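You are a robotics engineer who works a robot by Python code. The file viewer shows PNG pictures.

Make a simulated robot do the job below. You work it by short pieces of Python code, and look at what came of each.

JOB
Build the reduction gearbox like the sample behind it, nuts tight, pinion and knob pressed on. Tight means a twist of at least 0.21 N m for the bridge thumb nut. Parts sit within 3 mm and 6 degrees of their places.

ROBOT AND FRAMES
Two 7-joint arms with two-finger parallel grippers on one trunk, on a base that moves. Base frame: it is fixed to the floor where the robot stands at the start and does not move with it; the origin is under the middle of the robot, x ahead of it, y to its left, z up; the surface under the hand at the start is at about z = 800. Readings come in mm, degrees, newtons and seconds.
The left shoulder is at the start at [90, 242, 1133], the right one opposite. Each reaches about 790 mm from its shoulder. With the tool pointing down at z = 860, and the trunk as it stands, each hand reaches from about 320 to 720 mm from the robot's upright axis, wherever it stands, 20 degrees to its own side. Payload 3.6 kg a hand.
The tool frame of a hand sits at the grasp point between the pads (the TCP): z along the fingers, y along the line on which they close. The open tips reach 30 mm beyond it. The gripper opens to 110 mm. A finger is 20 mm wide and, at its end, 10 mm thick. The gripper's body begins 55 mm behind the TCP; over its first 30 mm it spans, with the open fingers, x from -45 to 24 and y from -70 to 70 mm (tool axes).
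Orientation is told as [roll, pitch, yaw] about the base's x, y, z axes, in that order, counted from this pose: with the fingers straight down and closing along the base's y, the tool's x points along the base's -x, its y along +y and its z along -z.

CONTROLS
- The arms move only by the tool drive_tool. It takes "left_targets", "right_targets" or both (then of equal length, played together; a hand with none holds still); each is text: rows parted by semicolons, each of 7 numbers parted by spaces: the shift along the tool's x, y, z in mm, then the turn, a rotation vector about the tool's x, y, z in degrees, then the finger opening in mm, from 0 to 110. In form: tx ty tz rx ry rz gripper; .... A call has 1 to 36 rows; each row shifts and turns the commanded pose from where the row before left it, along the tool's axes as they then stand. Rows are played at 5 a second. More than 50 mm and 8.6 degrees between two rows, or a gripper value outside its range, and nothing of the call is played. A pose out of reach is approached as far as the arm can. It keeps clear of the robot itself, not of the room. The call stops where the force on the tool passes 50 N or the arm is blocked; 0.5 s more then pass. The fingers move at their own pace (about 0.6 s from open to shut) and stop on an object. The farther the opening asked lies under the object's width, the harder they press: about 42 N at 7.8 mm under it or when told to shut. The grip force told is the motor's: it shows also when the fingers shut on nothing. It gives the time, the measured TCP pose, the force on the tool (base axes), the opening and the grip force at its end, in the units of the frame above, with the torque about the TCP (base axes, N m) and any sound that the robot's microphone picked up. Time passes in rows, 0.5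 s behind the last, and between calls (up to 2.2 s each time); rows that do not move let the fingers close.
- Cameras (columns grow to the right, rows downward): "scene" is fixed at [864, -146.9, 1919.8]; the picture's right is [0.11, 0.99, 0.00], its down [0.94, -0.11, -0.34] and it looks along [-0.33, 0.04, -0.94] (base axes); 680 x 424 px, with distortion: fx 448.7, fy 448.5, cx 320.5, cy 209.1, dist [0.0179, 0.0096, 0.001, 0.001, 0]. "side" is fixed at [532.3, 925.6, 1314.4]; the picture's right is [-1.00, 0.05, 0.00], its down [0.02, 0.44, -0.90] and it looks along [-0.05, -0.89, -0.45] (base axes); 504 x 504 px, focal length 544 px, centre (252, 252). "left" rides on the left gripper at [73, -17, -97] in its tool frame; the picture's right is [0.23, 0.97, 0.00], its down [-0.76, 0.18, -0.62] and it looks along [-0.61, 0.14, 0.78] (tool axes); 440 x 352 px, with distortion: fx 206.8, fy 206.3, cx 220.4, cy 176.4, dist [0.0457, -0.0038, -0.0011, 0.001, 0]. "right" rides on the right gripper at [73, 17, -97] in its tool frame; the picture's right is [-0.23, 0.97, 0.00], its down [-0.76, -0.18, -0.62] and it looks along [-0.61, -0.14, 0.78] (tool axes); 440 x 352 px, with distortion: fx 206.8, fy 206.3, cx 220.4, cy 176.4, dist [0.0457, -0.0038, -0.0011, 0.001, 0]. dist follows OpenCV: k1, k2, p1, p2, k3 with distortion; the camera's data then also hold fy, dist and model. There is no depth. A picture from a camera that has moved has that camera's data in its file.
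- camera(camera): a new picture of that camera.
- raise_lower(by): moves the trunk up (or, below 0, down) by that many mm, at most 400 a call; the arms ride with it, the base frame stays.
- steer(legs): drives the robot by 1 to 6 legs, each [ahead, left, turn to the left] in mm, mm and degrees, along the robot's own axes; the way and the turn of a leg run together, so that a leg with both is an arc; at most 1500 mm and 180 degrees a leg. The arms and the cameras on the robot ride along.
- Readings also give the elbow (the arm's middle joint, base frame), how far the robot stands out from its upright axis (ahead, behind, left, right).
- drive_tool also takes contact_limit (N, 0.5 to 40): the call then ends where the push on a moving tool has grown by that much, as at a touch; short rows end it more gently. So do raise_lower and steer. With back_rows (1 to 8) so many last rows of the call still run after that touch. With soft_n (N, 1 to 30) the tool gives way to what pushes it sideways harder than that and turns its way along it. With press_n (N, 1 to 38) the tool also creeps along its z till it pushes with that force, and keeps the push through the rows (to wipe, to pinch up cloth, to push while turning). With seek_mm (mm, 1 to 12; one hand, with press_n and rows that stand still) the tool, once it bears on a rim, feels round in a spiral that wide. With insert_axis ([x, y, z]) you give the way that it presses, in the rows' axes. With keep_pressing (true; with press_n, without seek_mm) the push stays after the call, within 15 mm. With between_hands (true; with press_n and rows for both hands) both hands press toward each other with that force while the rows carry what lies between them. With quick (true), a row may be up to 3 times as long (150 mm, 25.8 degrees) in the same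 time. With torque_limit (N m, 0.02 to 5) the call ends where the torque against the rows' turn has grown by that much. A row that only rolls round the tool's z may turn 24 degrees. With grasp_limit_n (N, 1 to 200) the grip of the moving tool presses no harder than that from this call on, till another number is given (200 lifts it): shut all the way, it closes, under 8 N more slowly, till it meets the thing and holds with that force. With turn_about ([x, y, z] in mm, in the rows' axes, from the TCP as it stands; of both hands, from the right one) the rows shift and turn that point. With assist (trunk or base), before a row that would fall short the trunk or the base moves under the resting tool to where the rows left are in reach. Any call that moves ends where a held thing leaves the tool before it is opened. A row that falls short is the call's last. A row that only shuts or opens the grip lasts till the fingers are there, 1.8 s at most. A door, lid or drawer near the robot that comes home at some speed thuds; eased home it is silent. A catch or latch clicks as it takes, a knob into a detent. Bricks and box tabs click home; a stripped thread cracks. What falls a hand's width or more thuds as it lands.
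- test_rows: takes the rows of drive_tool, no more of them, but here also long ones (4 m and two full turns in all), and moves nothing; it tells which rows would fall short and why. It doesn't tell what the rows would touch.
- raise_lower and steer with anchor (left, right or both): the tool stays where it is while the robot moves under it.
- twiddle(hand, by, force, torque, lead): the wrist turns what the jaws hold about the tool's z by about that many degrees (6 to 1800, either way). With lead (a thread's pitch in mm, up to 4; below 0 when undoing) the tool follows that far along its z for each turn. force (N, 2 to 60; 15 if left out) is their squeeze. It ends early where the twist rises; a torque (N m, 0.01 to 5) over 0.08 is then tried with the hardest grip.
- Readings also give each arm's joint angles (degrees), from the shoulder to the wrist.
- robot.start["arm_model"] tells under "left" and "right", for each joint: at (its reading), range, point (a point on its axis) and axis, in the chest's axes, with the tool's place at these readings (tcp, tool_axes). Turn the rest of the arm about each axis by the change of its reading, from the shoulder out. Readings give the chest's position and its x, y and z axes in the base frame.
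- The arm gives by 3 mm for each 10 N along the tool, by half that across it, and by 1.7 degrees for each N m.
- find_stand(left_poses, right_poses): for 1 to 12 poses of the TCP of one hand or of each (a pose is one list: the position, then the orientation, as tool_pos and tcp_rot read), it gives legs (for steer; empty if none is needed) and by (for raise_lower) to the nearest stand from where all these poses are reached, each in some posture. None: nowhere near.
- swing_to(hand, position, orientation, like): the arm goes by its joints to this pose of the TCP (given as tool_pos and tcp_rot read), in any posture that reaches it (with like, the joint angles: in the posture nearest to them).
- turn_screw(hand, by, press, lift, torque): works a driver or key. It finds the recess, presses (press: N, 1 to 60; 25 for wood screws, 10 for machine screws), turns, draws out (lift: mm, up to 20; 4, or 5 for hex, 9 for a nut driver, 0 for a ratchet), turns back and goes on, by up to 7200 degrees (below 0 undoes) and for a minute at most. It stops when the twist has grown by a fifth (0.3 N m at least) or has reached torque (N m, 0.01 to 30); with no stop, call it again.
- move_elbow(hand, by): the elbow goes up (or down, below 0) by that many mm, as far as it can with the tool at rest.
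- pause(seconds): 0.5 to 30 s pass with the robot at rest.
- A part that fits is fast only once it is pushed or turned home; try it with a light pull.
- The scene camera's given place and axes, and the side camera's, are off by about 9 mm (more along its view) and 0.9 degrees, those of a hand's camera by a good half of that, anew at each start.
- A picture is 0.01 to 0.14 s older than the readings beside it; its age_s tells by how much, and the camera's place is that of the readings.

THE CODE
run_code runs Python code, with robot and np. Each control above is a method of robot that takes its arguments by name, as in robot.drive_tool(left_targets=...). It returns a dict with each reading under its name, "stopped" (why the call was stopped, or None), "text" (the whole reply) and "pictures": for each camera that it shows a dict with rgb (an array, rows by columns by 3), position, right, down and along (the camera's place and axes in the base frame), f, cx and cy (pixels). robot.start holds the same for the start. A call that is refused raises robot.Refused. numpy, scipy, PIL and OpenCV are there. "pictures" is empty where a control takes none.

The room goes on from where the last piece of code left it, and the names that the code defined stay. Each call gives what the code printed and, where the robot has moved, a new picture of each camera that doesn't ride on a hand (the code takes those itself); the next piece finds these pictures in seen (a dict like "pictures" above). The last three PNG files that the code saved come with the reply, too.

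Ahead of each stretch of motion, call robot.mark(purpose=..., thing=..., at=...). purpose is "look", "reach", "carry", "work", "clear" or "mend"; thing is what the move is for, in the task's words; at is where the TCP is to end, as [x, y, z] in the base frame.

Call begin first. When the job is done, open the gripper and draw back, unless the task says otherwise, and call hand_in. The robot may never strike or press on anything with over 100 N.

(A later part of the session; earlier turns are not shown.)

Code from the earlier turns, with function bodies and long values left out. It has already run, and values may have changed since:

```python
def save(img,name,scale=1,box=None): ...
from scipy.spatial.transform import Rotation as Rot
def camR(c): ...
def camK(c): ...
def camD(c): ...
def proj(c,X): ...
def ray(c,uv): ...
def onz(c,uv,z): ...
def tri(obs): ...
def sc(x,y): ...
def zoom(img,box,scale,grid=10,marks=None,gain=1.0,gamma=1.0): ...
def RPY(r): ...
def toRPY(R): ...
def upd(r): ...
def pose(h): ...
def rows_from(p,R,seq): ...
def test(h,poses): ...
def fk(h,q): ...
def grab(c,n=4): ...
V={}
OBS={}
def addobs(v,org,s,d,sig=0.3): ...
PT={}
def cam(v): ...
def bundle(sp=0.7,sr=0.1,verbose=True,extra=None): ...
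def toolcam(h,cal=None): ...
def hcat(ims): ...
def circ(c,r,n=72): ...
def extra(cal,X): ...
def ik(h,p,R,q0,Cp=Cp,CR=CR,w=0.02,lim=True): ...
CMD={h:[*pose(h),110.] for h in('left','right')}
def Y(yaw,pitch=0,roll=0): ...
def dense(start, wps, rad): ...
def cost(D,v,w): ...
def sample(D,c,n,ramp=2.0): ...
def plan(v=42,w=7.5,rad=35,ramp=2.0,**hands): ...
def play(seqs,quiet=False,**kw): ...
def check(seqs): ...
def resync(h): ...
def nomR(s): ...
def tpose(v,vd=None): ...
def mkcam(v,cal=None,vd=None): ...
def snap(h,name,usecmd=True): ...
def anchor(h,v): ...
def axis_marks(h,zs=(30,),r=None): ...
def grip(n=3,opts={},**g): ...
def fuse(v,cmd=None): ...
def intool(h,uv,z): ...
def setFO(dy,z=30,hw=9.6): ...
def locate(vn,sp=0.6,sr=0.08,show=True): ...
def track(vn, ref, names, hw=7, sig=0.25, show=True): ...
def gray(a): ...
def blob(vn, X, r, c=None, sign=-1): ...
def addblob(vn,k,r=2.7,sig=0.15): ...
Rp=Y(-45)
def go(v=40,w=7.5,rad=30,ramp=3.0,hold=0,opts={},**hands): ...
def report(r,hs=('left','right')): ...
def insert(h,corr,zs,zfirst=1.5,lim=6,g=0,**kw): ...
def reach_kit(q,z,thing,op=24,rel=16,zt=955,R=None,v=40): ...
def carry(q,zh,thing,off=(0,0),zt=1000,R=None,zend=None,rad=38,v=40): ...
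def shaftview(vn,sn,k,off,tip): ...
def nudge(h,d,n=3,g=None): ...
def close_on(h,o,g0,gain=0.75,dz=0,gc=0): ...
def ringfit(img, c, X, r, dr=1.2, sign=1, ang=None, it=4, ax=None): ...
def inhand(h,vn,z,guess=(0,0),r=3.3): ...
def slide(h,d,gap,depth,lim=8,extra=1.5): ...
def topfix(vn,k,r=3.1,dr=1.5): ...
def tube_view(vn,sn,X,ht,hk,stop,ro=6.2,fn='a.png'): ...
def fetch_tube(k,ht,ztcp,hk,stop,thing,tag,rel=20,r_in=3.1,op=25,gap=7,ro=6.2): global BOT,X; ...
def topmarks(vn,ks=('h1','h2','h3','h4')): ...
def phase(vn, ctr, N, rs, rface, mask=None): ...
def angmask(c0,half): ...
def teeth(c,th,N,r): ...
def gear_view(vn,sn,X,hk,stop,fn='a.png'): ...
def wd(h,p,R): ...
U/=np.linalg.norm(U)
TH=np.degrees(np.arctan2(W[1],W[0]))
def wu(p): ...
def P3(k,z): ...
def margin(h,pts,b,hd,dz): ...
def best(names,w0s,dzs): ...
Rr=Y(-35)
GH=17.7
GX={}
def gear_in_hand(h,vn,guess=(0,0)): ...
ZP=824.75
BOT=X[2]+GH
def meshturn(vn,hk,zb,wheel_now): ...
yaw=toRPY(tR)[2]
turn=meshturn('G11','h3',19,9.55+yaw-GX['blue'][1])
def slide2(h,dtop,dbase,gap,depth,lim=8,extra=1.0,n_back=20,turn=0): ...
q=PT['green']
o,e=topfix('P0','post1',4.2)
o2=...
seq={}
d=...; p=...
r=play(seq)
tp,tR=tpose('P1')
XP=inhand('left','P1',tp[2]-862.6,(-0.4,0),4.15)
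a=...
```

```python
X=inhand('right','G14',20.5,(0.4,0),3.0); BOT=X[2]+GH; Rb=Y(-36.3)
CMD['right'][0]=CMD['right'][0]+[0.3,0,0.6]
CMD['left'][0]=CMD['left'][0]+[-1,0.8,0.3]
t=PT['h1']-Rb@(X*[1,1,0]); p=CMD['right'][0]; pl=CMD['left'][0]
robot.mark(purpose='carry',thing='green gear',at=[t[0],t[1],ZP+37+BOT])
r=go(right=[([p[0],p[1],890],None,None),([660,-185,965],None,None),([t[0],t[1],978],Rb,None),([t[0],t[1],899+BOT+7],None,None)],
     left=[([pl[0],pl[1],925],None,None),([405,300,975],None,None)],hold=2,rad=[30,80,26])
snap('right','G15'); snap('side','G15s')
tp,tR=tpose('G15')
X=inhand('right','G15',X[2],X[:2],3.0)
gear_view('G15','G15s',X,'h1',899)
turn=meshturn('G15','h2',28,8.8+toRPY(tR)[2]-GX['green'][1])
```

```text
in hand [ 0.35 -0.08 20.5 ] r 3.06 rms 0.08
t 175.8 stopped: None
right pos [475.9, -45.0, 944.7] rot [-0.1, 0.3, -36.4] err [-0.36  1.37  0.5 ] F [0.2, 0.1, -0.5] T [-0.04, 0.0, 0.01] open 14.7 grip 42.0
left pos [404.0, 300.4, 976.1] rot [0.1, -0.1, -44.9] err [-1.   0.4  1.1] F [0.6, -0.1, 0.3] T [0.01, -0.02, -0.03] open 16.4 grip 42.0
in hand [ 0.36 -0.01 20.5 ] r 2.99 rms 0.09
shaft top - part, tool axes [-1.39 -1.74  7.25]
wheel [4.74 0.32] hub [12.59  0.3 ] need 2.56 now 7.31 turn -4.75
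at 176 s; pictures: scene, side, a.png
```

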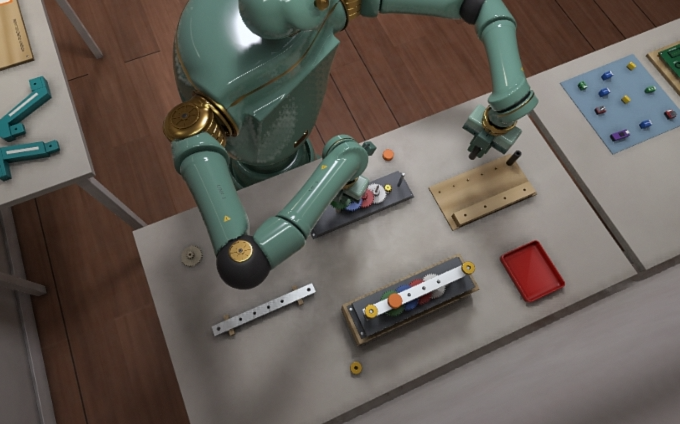

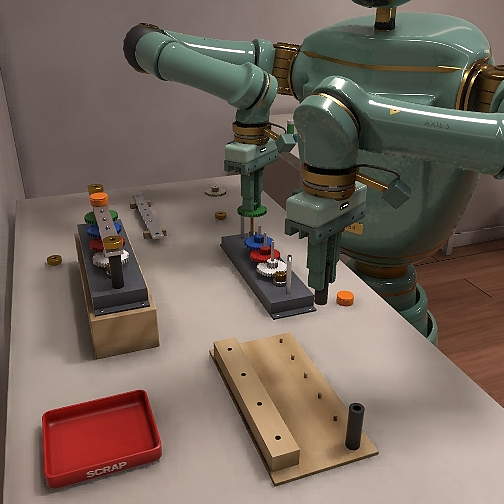

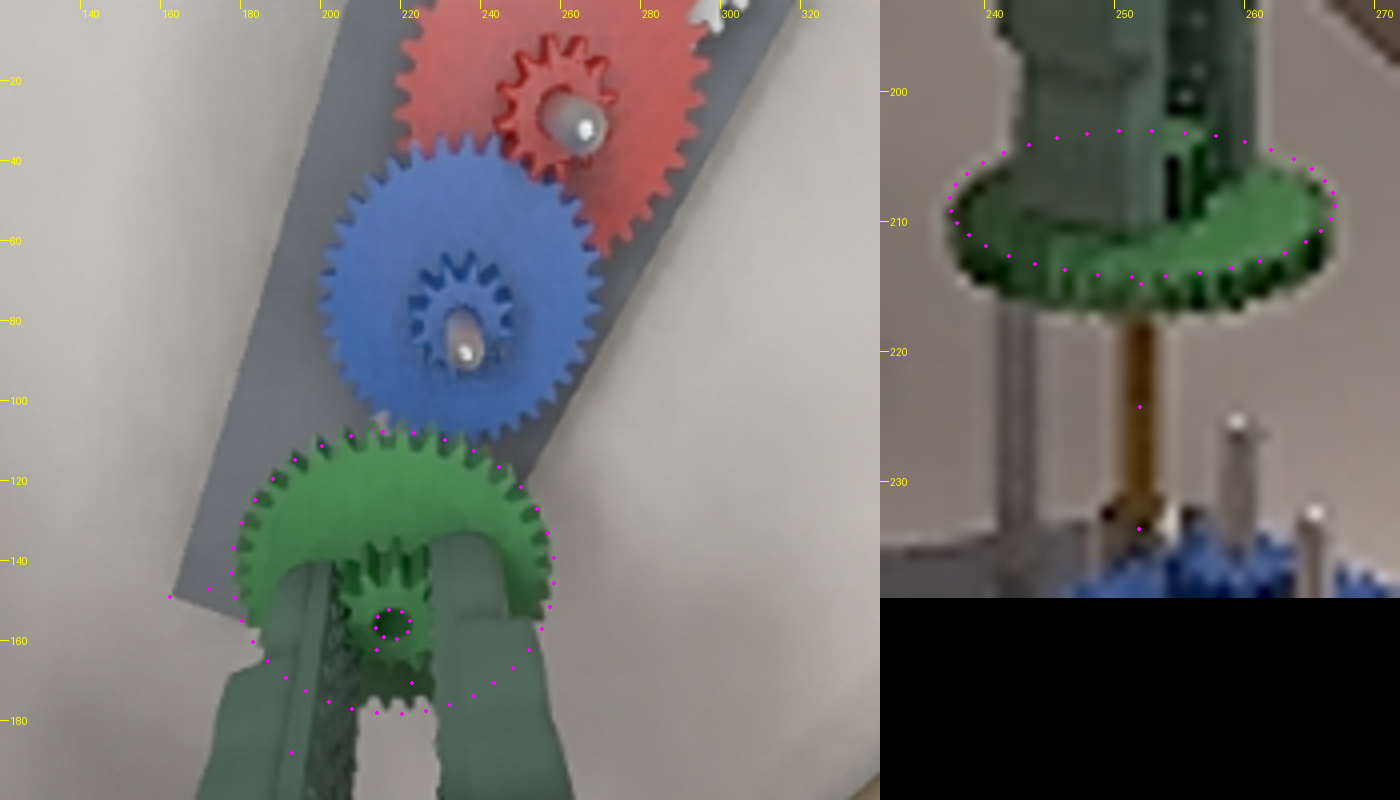

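```python
def fitgear(vn,hk,zb,mask=None):
    wc=PT[hk]*[1,1,0]+[0,0,ZP+zb+6]; best=[]
    for dx in np.arange(-2.5,2.6,0.5):
        for dy in np.arange(-2.5,2.6,0.5):
            pw=phase(vn,wc+[dx,dy,0],36,[26.4,26.9,27.4],23.5,mask); best.append((pw[1],pw[0],dx,dy))
    b=max(best); wc=wc+[b[2],b[3],0]; ph=phase(vn,wc+[0,0,11.7],12,[8.8,9.3,9.8],5.5,angmask(180+toRPY(tpose(vn)[1])[2],100))
    print('wheel conf %.2f phase %.2f shift %.1f %.1f'%b,'hub',np.round(ph,2)); return wc,b[1],ph[0]
wc,pw,ph=fitgear('G15','h2',28)
zoom(V['G15']['rgb'],(195,28,275,115),9,gamma=0.8,marks=proj(cam('G15'),teeth(wc,pw,36,27.6)+teeth(wc+[0,0,11.7],ph,12,9.7))).save('a.png')
```

```text
wheel conf 0.75 phase 0.11 shift -1.5 1.5 hub [0.61 0.68]
at 176 s; pictures: a.png
```

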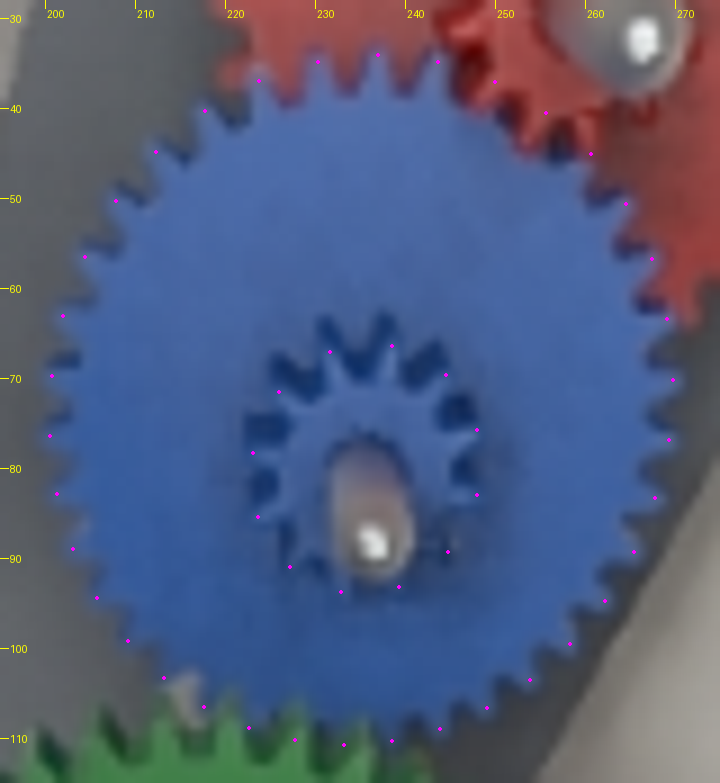

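```python
d=tR@np.array([-0.6,-1.15,0])*0.85
r=slide2('right',d,d,7.2,37.25,lim=7,extra=1.3)
print(ZP+37+BOT)
snap('right','G16')
zoom(V['G16']['rgb'],(160,50,310,200),4,20,gamma=0.7).save('a.png')
```

```text
t 178.7 stopped: None
right pos [477.0, -47.3, 900.0] rot [0.0, 0.3, -36.4] err [0.91 0.16 1.55] F [1.0, 0.4, 5.0] T [-0.02, -0.03, 0.01] open 14.7 grip 42.0
899.95
at 179 s; pictures: scene, side, a.png
```

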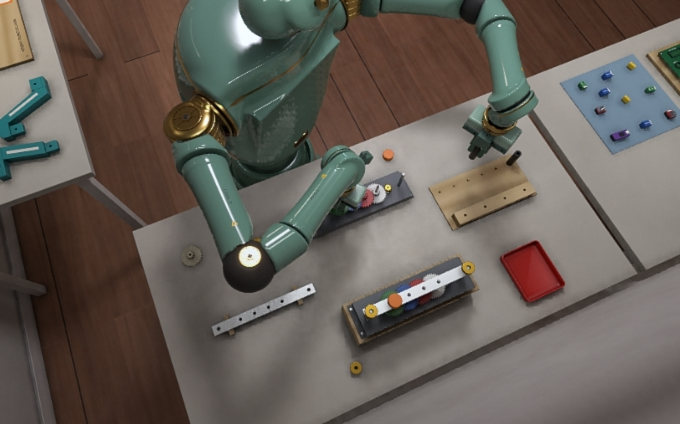

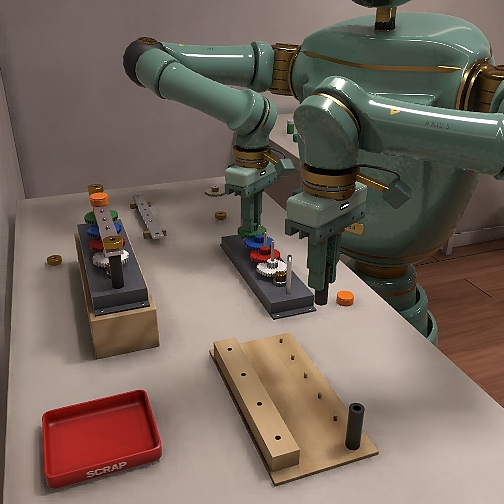

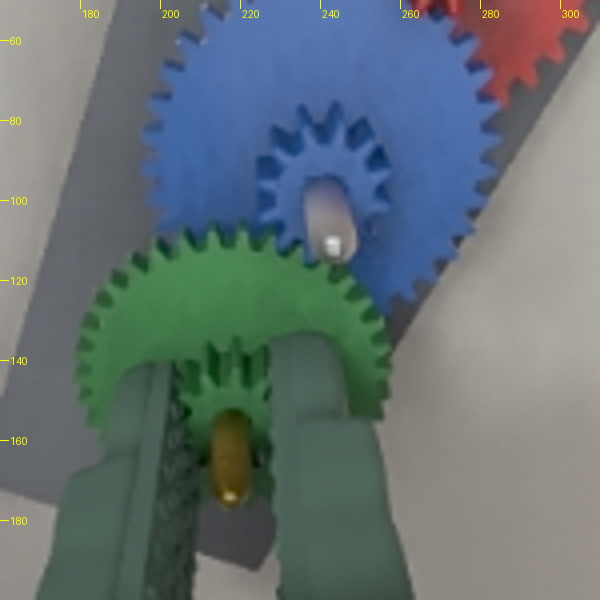

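```python
robot.mark(purpose='clear',thing='green gear',at=[476,-46,960])
r=grip(n=1,right=25,opts=dict(quiet=True))
p=CMD['right'][0]; pl=CMD['left'][0]
brc=(PT['br0']+PT['br5'])/2; ub=PT['br5']-PT['br0']; YB=np.degrees(np.arctan2(ub[1],ub[0]))-180; print(brc,YB)
BOT=XP[2]+57.7; t=PT['stud0']-Rp@(XP*[1,1,0])
robot.mark(purpose='carry',thing='post (left hand); right hand reaches the bridge',at=[t[0],t[1],ZP+BOT])
r=go(right=[([p[0],p[1],965],None,None),([620,-170,960],None,None),([brc[0],brc[1],925],Y(YB),44),([brc[0],brc[1],885],None,None)],
     left=[([410,250,995],None,None),([t[0],t[1],998],Rp,None),([t[0],t[1],897.2+BOT+7],None,None)],hold=2,rad=[26,60,25])
snap('left','P2'); snap('side','P2s'); snap('right','BR0')
XP=inhand('left','P2',XP[2],XP[:2],4.2)
tp,tR=tpose('P2'); print('stud top - post bottom',tR.T@(PT['stud0']-tp)-XP-[0,0,57.7])
def post_view(vn,sn,X,sk):
    tp,tR=tpose(vn); c=toolcam('left'); top=PT[sk]; base=top*[1,1,0]+[0,0,ZP]
    a=zoom(V[vn]['rgb'],(140,50,300,200),5,20,gamma=0.6,marks=list(proj(c,circ(X,4.2,8)))+list(proj(c,circ(X+[0,0,57.7],8.6,16)))+list(proj(cam(vn),circ(base,3.9,10)))+list(proj(cam(vn),[top-[0,0,z] for z in range(0,70,10)]+[PT[k] for k in('pcn0','pcf0','scn0','scf0','pcn1','pcf1','scn1','scf1','mpin')])))
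    u=proj(cam(sn),top)[0]
    b=zoom(V[sn]['rgb'],(u[0]-12,u[1]-22,u[0]+12,u[1]+22),16,gamma=0.8,marks=proj(cam(sn),[top,top-[0,0,20],tp+tR@(X+[0,0,57.7]),tp+tR@(X+[0,0,48]),tp+tR@(X+[0,0,38])]))
    hcat([a,b]).save('a.png')
post_view('P2','P2s',XP,'stud0')
```

```text
[ 706.68 -256.41  818.07] -73.09443498615043
t 183.7 stopped: None
right pos [707.8, -256.5, 887.2] rot [0.1, -0.2, -73.3] err [ 1.12 -0.09  2.2 ] F [-0.5, -0.1, -0.8] T [-0.02, -0.01, 0.01] open 44.3 grip 0.0
left pos [493.4, -102.0, 962.5] rot [0.1, -0.1, -44.9] err [ 1.87 -2.41 -1.18] F [0.5, 0.7, 0.2] T [0.02, -0.02, -0.01] open 16.4 grip 42.3
in hand [-0.42  0.33  1.78] r 4.34 rms 0.20
stud top - post bottom [2.27 0.46 6.58]
at 184 s; pictures: scene, side, a.png
```

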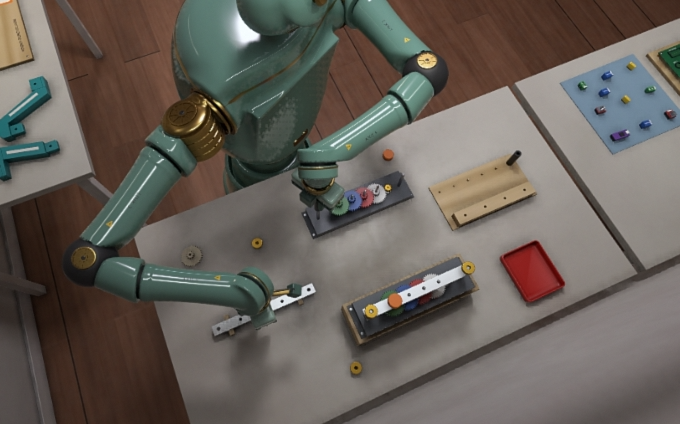

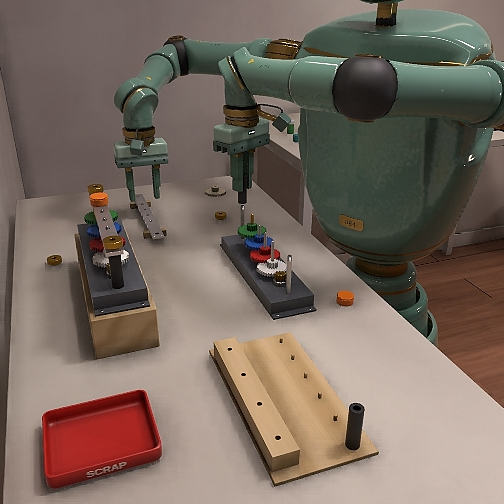

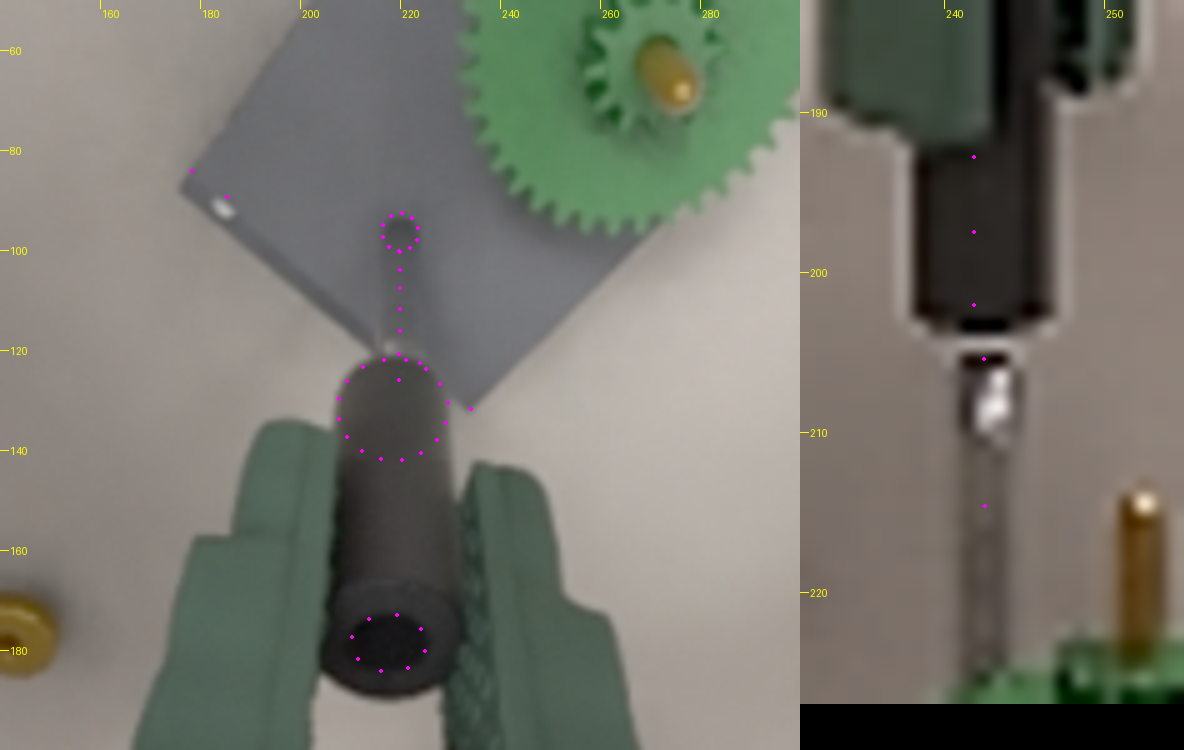

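```python
d=tR@np.array([1.6,0.5,0])*0.85
r=slide2('left',d,d,6.5,72.45,lim=7)
print(ZP+BOT)
```

```text
t 185.6 stopped: stopped in row 7 (left hand): the force on the tool changed by as much as was asked; the commanded pose now lies on the row's line, as far along as the tool got
left pos [491.0, -99.2, 948.1] rot [0.2, -0.2, -44.9] err [ 0.14 -0.87 64.37] F [1.4, -0.1, -0.4] T [0.01, -0.1, 0.0] open 16.3 grip 42.3
  > stopped in row 7 (left hand): the force on the tool changed by as much as was asked; the commanded pose now lies on the row's line, as far along as the tool got
884.2338782599194
at 186 s; pictures: scene, side
```

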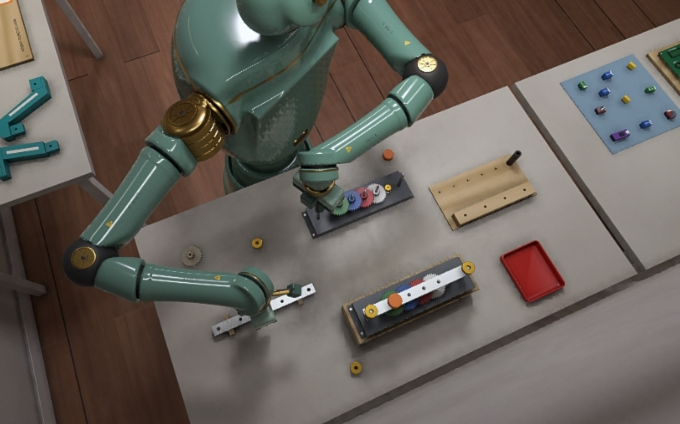

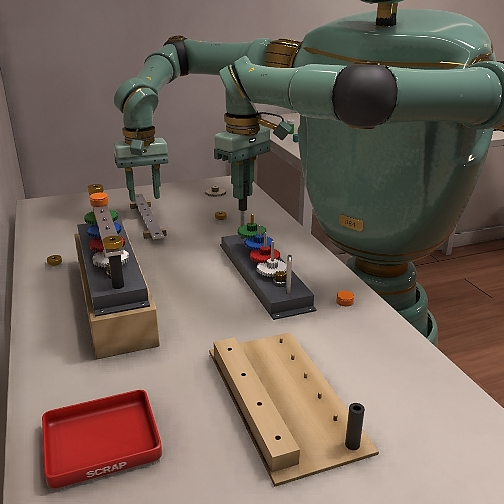

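```python
CMD['left'][0][2]=948.6
r=insert('left',[0.7,-0.3],[0.3,1.5,3.5,6.5]+list(np.linspace(11,61,11))+[63.5,65.2],lim=9)
snap('left','P3')
zoom(V['P3']['rgb'],(160,90,290,220),4,20,gamma=0.6).save('a.png')
```

```text
t 187.0 stopped: stopped in row 4 (left hand): the force on the tool changed by as much as was asked; the commanded pose now lies on the row's line, as far along as the tool got
left pos [491.3, -100.0, 947.5] rot [0.1, -0.1, -44.9] err [-0.26 -1.37 64.1 ] F [0.2, 0.0, -0.8] T [0.0, -0.01, 0.04] open 16.3 grip 41.8
  > stopped in row 4 (left hand): the force on the tool changed by as much as was asked; the commanded pose now lies on the row's line, as far along as the tool got
at 187 s; pictures: scene, side, a.png
```

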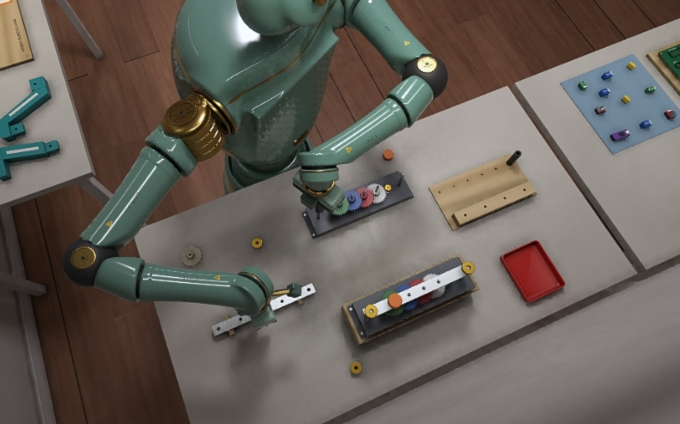

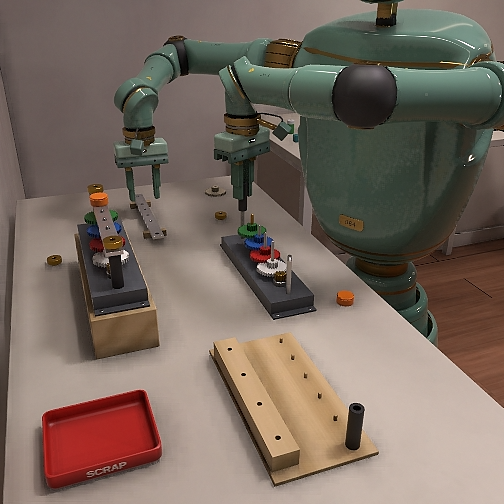

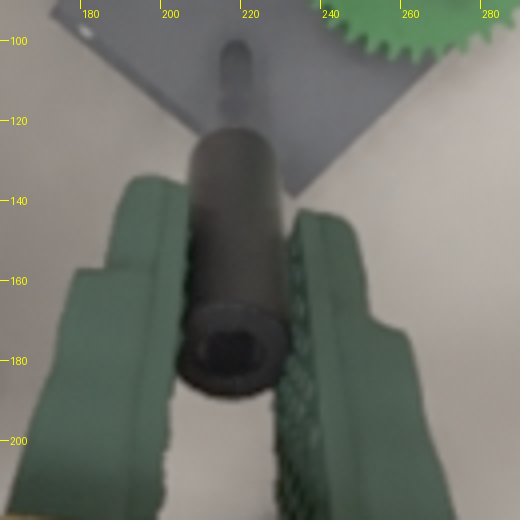

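```python
CMD['left'][0][2]=948.0
snap('side','P3s')
c=toolcam('left')
for vn in('P1','P2','P3'):
    a=ringfit(V[vn]['rgb'],c,XP,4.3,1.0); b=ringfit(V[vn]['rgb'],c,XP+[0,0,57.7],8.7,1.2,ang=np.arange(-75,76,5))
    print(vn,'top',a[0],round(a[1],2),'bottom',b[0],round(b[1],2),round(b[2],2))
addobs('P3',(160,90),4,dict(pcf0=(295,197)),0.4)
tp,tR=locate('P3'); print('stud - post bottom',tR.T@(PT['stud0']-tp)-b[0])
a=zoom(V['P3']['rgb'],(200,92,240,140),12,gamma=0.6,marks=list(proj(cam('P3'),circ([*PT['stud0'][:2],ZP],4,12)))+list(proj(c,circ(b[0],8.7,24))))
u=proj(cam('P3s'),PT['stud0'])[0]
b2=zoom(V['P3s']['rgb'],(u[0]-10,u[1]-15,u[0]+10,u[1]+21),16,gamma=0.8)
c2=zoom(V['right8']['rgb'],(225,135,270,190),10,gamma=0.8)
hcat([a,b2,c2]).save('a.png')
```

```text
P1 top [-0.46  0.17  1.78] 4.37 bottom [-0.28  0.32 59.48] 8.87 0.19
P2 top [-0.41  0.33  1.78] 4.34 bottom [ 0.23 -0.04 59.48] 8.16 0.12
P3 top [-0.06  0.93  1.78] 4.14 bottom [-0.15  0.1  59.48] 8.24 0.13
P3 vd [ 0.34  0.28  0.11  0.01 -0.01  0.  ] res [[0.2, 0.1]] 
  pose [491.97 -99.98 947.08] [  0.05  -0.11 -44.92] sd [0.43 0.39 0.56]
stud - post bottom [ 0.4  -0.01 -9.57]
at 187 s; pictures: a.png
```

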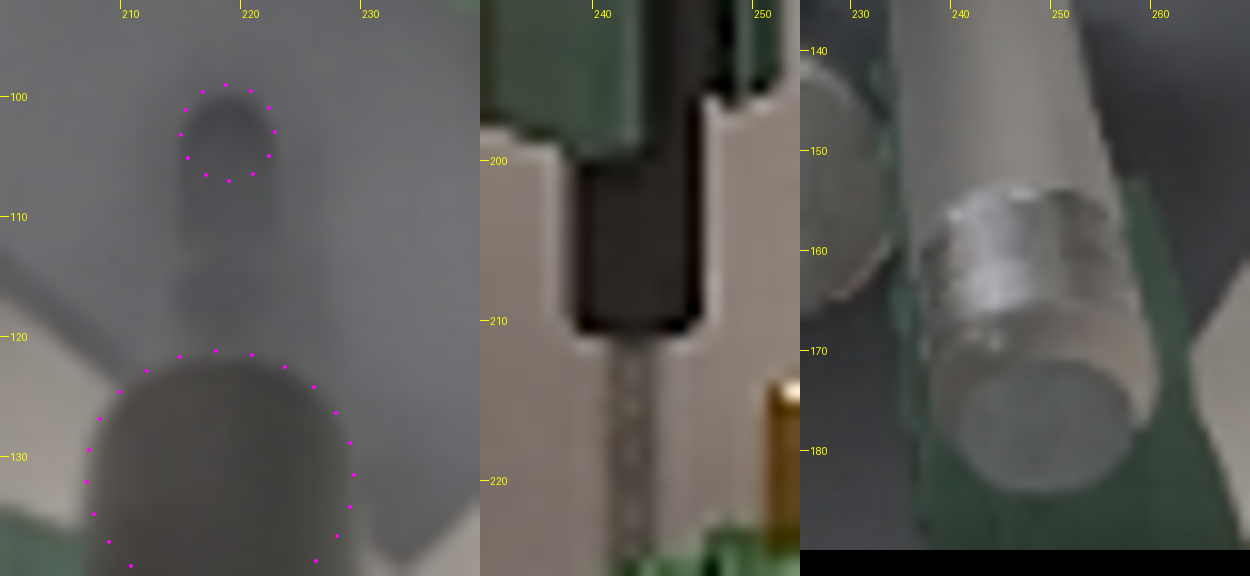

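```python
robot.mark(purpose='carry',thing='post',at=[*PT['stud0'][:2],884.3])
r=grip(n=2,left=0,opts=dict(press_n=8,seek_mm=2))
snap('left','P4',False)
zoom(V['P4']['rgb'],(160,90,290,220),4,20,gamma=0.6).save('a.png')
```

```text
t 200.8 stopped: stopped in row 2 (left hand): it sank and bears again, or is held from two sides; the commanded pose is now the measured one
left pos [491.3, -99.1, 884.6] rot [0.3, -0.1, -44.9] err [ -0.26  -0.47 -63.4 ] F [2.6, 0.0, 1.3] T [0.0, 0.01, 0.02] open 16.3 grip 42.3
  > the left tool went since the first touch: [0.0, 0.0, 0.6]
  > stopped in row 2 (left hand): it sank and bears again, or is held from two sides; the commanded pose is now the measured one
at 201 s; pictures: scene, side, a.png
```

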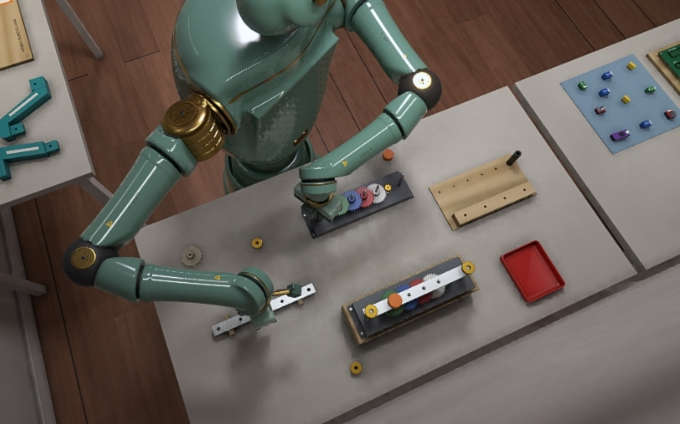

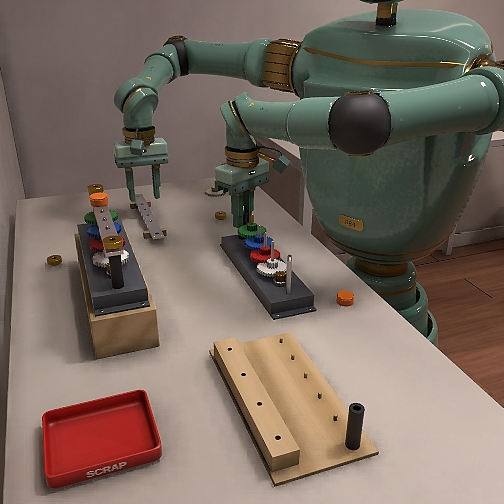

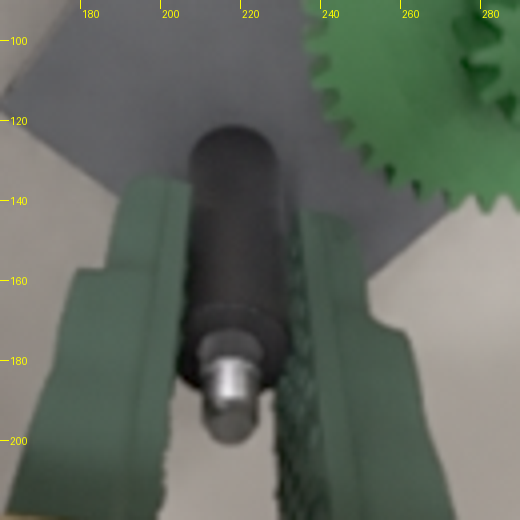

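```python
anchor('left','P4'); CMD['left'][1]=Rot.from_matrix([CMD['left'][1],Rp]).mean().as_matrix()
q=PT['post2']+[1.5,-0.8,0]
r=reach_kit(q,863,'second post',op=30,rel=27,zt=962)
snap('left','P5'); o,e=topfix('P5','post2',4.2)
if e<0.3 and np.hypot(*o[:2])<5:
    r=close_on('left',o,27)
    snap('left','P6'); tp,tR=tpose('P6'); XP=inhand('left','P6',tp[2]-862.6,(o[0]*0.2,0),4.3); XP[1]=np.clip(XP[1],-.2,.2); BOT=XP[2]+57.7
    r=carry(PT['stud1'],897.2+BOT+7,'second post',XP*[1,1,0],zt=992,zend=ZP+BOT,rad=28)
    snap('left','P7'); snap('side','P7s')
    track('P7','G3',['scf1','pcf1']); track('P7','left6',['scn1'])
    tp,tR=locate('P7') if OBS['P7'] else tpose('P7')
    XP=inhand('left','P7',XP[2],XP[:2],4.3); b=ringfit(V['P7']['rgb'],toolcam('left'),XP+[0,0,57.7],8.7,1.2,ang=np.arange(-75,76,5)); print(b)
    print('stud top - post bottom',tR.T@(PT['stud1']-tp)-XP-[0,0,57.7])
    post_view('P7','P7s',XP,'stud1')
```

```text
t 205.9 stopped: None
left pos [386.6, 444.9, 862.2] rot [0.1, 0.1, -45.1] err [ 1.87 -0.82 -0.8 ] F [-0.9, -1.6, 0.6] T [0.0, 0.04, 0.0] open 29.1 grip 0.1
post2 expected [ 3.07 -0.76 -0.81] seen [ 4.14  0.21 -0.81] r 4.20 rms 0.16
t 207.5 stopped: None
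left pos [381.6, 446.9, 862.7] rot [0.1, 0.1, -44.9] err [-1.04 -1.13 -0.3 ] F [0.3, 0.0, 0.6] T [-0.03, 0.01, -0.01] open 16.0 grip 42.5
in hand [-0.89  0.23 -0.29] r 4.32 rms 0.20
t 211.0 stopped: None
left pos [423.3, 121.5, 961.3] rot [0.2, -0.1, -45.0] err [ 0.44 -3.91 -0.31] F [0.4, 0.0, -0.4] T [0.02, 0.0, -0.02] open 16.0 grip 42.3
scf1 [ 0.33 -0.67] 0.84; pcf1 [ 0.78 -1.09] 0.95; 
scn1 [-0.13 -0.24] 0.98; 
P7 vd [ 0.21 -0.45  0.19 -0.   -0.01 -0.06] res [[-0.5, 0.6], [0.3, -0.3]] 
  pose [423.4  120.33 961.65] [  0.19  -0.13 -45.08] sd [0.28 0.27 0.55]
in hand [-1.08  0.29 -0.29] r 4.38 rms 0.15
(array([-0.42, -0.04, 57.41]), np.float64(7.862747667832647), np.float64(0.5156927310504543))
stud top - post bottom [4.31 2.9  7.08]
at 211 s; pictures: scene, side, a.png
```

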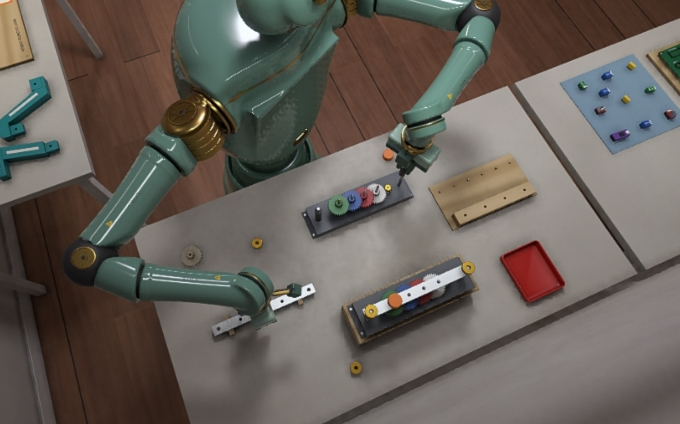

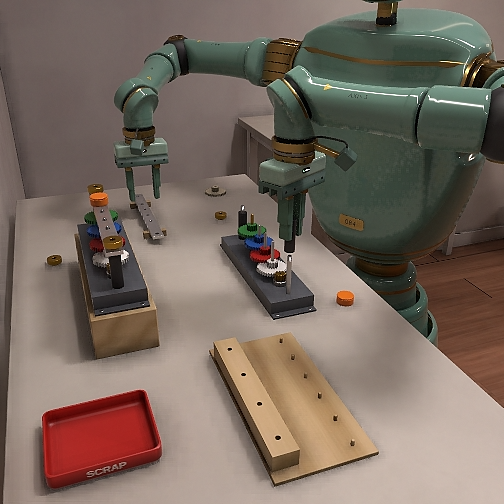

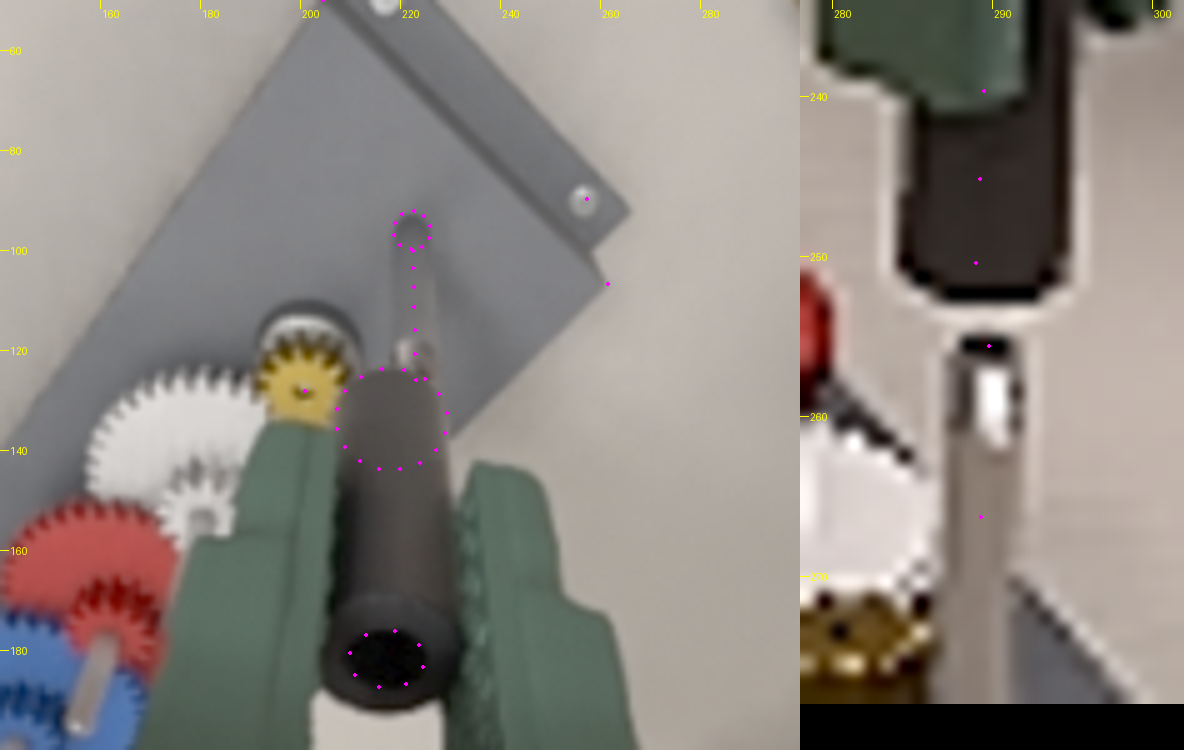

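```python
d=tR@np.array([4.0,2.8,0])*0.82; d[2]=-4.5
r=nudge('left',d)
snap('left','P8'); snap('side','P8s')
addobs('P7',(140,50),5,dict(scf1=(583,201),pcf1=(607,286),mpin=(303,393)),0.3)
track('P8','P7',['scf1','pcf1','scn1','mpin'])
tp,tR=locate('P8')
print('stud top - post bottom',tR.T@(PT['stud1']-tp)-XP-[0,0,57.7])
post_view('P8','P8s',XP,'stud1')
```

```text
t 212.1 stopped: None
left pos [422.1, 127.2, 956.9] rot [0.1, -0.1, -45.0] err [-0.07 -2.15 -0.21] F [0.3, 0.1, -0.8] T [0.02, 0.0, 0.0] open 16.0 grip 42.4
scf1 [-0.02  0.3 ] 0.99; pcf1 [0.8  0.07] 0.99; scn1 [0.49 0.59] 0.99; mpin [0.53 0.24] 0.59; 
P8 vd [-0.49 -0.21  0.12  0.01  0.02 -0.02] res [[0.4, -0.0], [-0.4, 0.2], [-0.0, -0.2]] 
  pose [422.06 127.14 957.19] [  0.1   -0.15 -45.  ] sd [0.27 0.24 0.52]
stud top - post bottom [-1.44 -0.86  2.62]
at 212 s; pictures: scene, side, a.png
```

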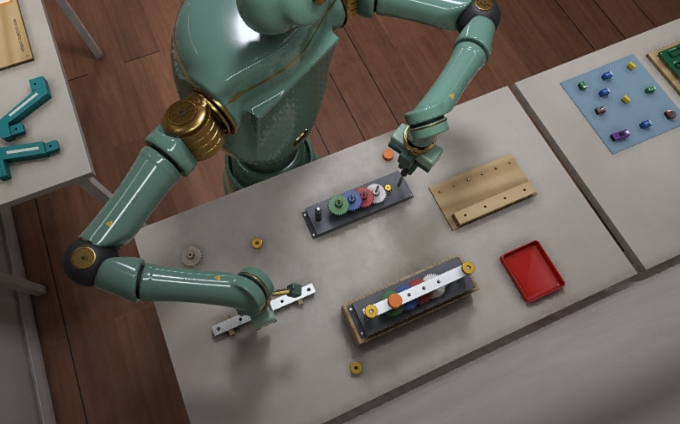

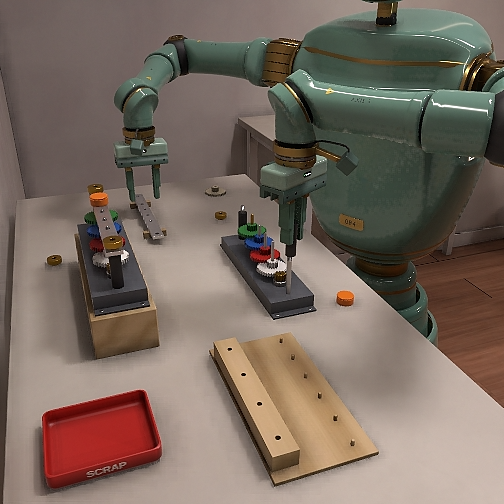

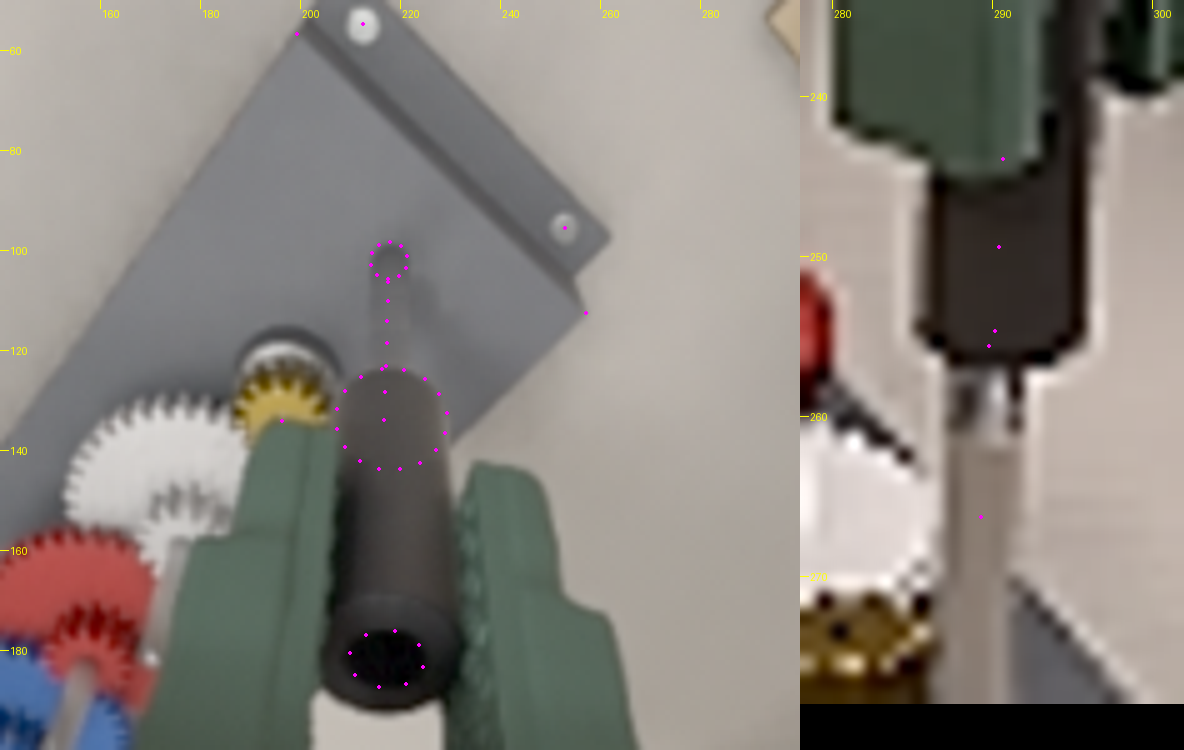

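```python
d=tR@np.array([-1.55,-0.4,0])
r=insert('left',d,[0,0.5,2,4,7,10,12,14]+list(np.linspace(19,71,11))+[74,76],lim=10)
print(ZP+BOT)
```

```text
t 216.7 stopped: None
left pos [422.8, 125.6, 882.4] rot [0.1, -0.2, -45.0] err [-0.18 -2.37  1.29] F [1.6, -1.9, 3.4] T [0.0, 0.05, -0.01] open 16.0 grip 41.6
882.1638999357747
at 217 s; pictures: scene, side
```

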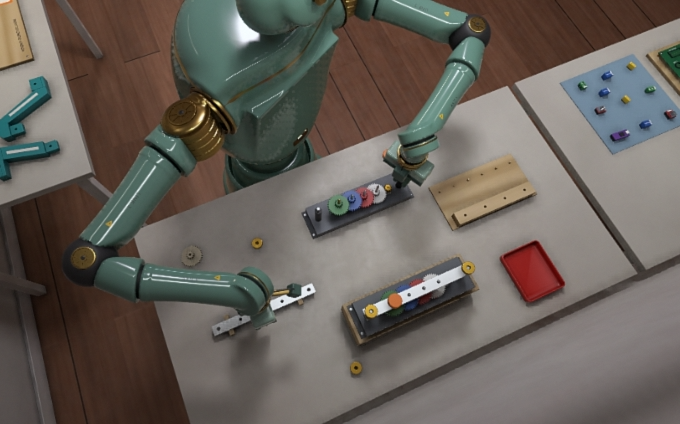

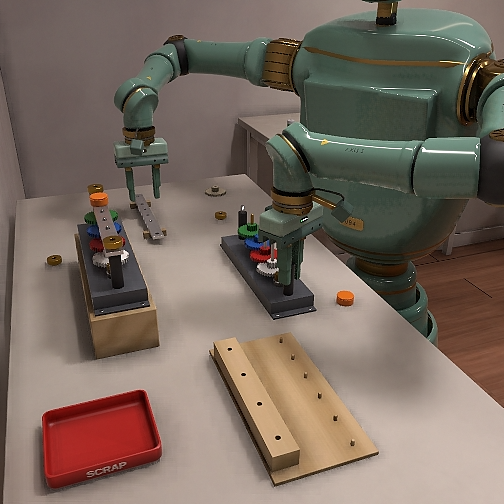

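```python
robot.mark(purpose='clear',thing='second post',at=[420,213,970])
r=grip(n=1,left=28,opts=dict(quiet=True))
p=CMD['left'][0]
r=go(left=[([p[0],p[1],962],None,None),([420,213,970],Y(-52),None)],ramp=2.5,rad=25)
snap('left','W0'); snap('side','W0s'); snap('right','BR1',False)
zoom(V['W0']['rgb'],(70,60,250,230),6,20,gamma=0.8,marks=topmarks('W0')+list(proj(cam('W0'),[PT[k] for k in('stud0','stud1','mpin','pcn1','pcf1','scn1','scf1','pcn0')]))).save('a.png')
zoom(V['BR1']['rgb'],(160,0,280,220),4,20,marks=proj(cam('BR1'),[PT['br%d'%i] for i in range(6)])).save('b.png')
```

```text
t 219.7 stopped: None
left pos [418.9, 211.2, 971.1] rot [0.3, -0.3, -51.7] err [-1.1 -1.8  1.1] F [-1.4, 0.3, 0.4] T [-0.02, 0.0, 0.03] open 28.1 grip 0.0
at 220 s; pictures: scene, side, a.png, b.png
```

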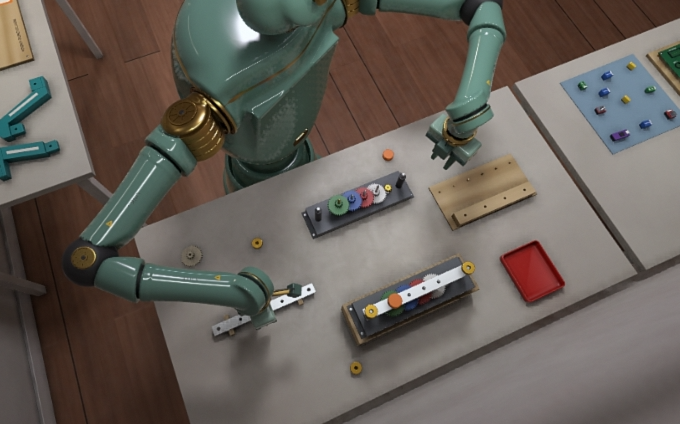

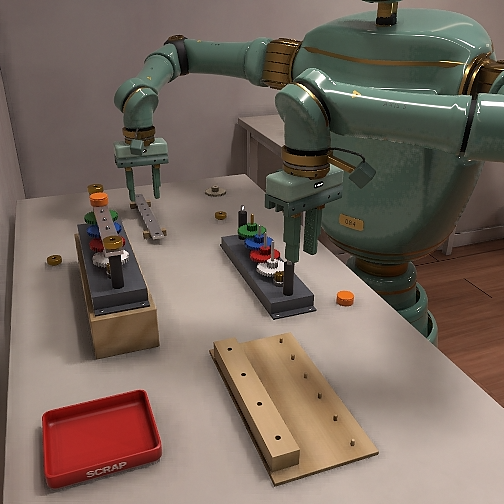

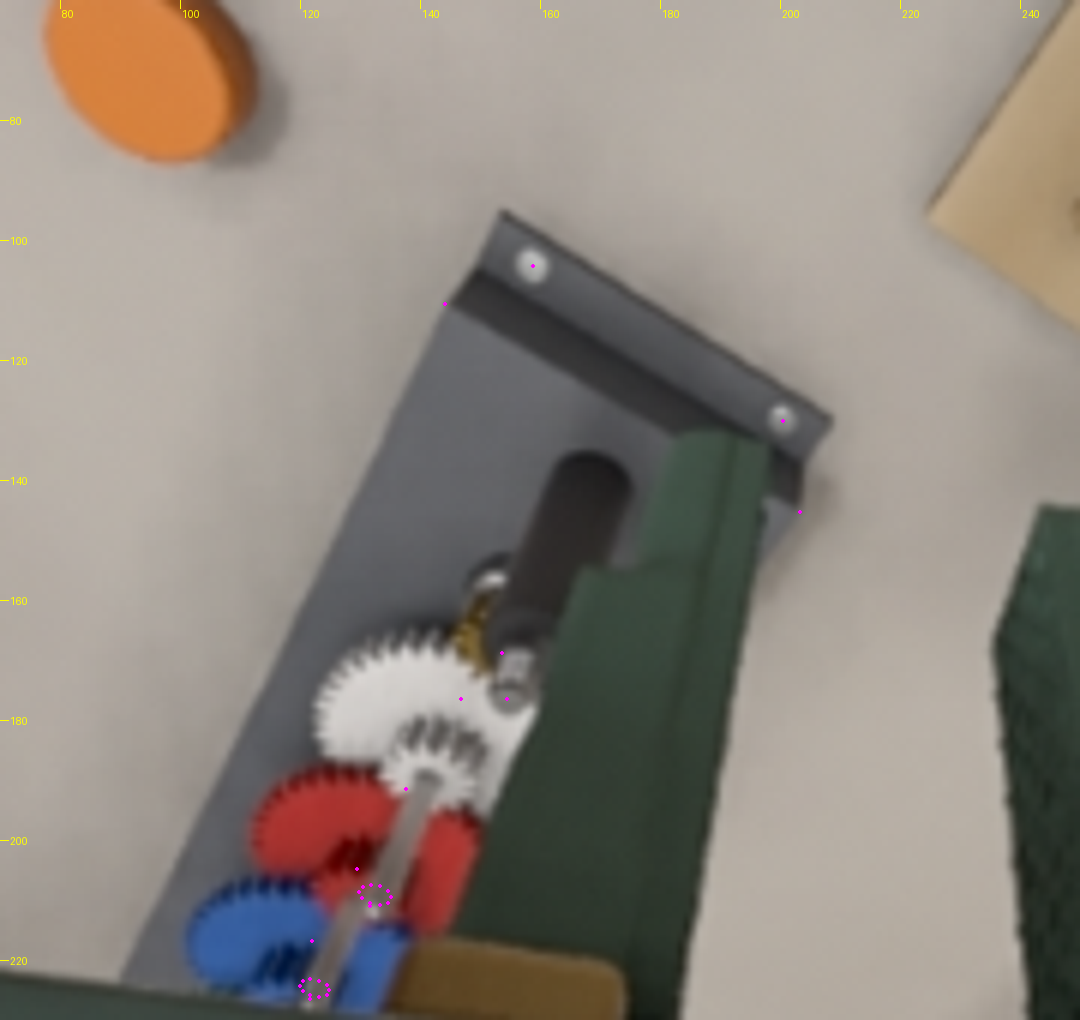

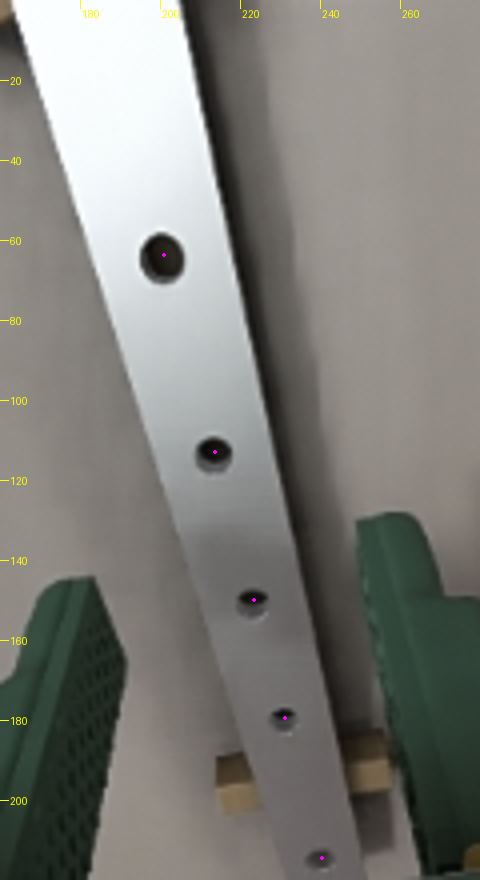

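```python
tp,tR=tpose('BR1'); c=toolcam('right'); H=[]
for i in range(5):
    o=tR.T@(PT['br%d'%i]-tp); X,rr,e=ringfit(V['BR1']['rgb'],c,o,4.3 if i==0 else 3.7,1.2,ang=np.arange(-120,121,7.5)); H.append(X); print(i,o,X,'r %.2f rms %.2f'%(rr,e))
H=np.array(H); sl=np.polyfit(H[1:,0],H[1:,1],1); print('slope deg',np.degrees(sl[0]),'y0',sl[1])
us=np.array([np.dot(PT[k]-PT['stud0'],U) for k in('stud0','h1','h2','h3','h4','stud1')]); print(us)
xc=np.mean(H[2:,0]-us[2:5])+us[5]/2; print('centre x',xc)
anchor('right','BR1')
CMD['right'][0]=CMD['right'][0]-[0.3,0,0.8]
cb=tp+tR@np.array([xc,sl[1],0]); Rbr=Y(toRPY(tR)[2]-np.degrees(sl[0])); print(cb,toRPY(Rbr))
robot.mark(purpose='reach',thing='bridge',at=[cb[0],cb[1],837])
r=go(right=[([cb[0],cb[1],837],Rbr,36)],v=16,ramp=2)
snap('right','BR2'); tp,tR=tpose('BR2'); H=[]
for i in range(1,5):
    o=tR.T@(PT['br%d'%i]-tp); X,rr,e=ringfit(V['BR2']['rgb'],c,o,3.7,1.5,ang=np.arange(-120,121,7.5)); H.append(X); print(i,o,X,'r %.2f rms %.2f'%(rr,e))
zoom(V['BR2']['rgb'],(150,0,290,230),4,20,marks=np.vstack([proj(c,circ(X,3.7,8)) for X in H])).save('a.png')
```

```text
0 [-116.58   -0.83   68.39] [-116.92   -1.56   68.39] r 3.50 rms 0.09
1 [-60.61  -1.11  68.29] [-60.61  -1.11  68.29] r 3.70 rms 1.16
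2 [-24.46  -1.26  68.22] [-24.46  -1.26  68.22] r 3.70 rms 1.13
3 [11.44 -1.46 68.16] [10.7  -1.73 68.16] r 3.09 rms 0.15
4 [47.46 -1.57 68.09] [46.81 -2.01 68.09] r 3.50 rms 0.09
slope deg -0.5067557526198144 y0 -1.5885473915054282
[  0.    55.91  91.91 127.98 163.86 234.87]
centre x 0.5311209087334134
[ 706.31 -256.55  886.24] [  0.     0.   -72.84]
t 221.5 stopped: None
right pos [706.5, -257.9, 837.6] rot [0.1, 0.0, -72.6] err [ 0.19 -1.35  0.6 ] F [0.2, 0.4, 0.1] T [0.0, -0.04, -0.02] open 36.1 grip 0.0
1 [-59.82   0.27  19.07] [-60.27  -0.23  19.07] r 3.18 rms 0.19
2 [-23.67   0.54  19.05] [-24.39   0.04  19.05] r 3.05 rms 0.16
3 [12.24  0.76 19.02] [11.97  0.46 19.02] r 2.70 rms 0.13
4 [48.25  1.07 19.  ] [47.25  0.31 19.  ] r 3.70 rms 0.06
at 222 s; pictures: scene, side, a.png
```

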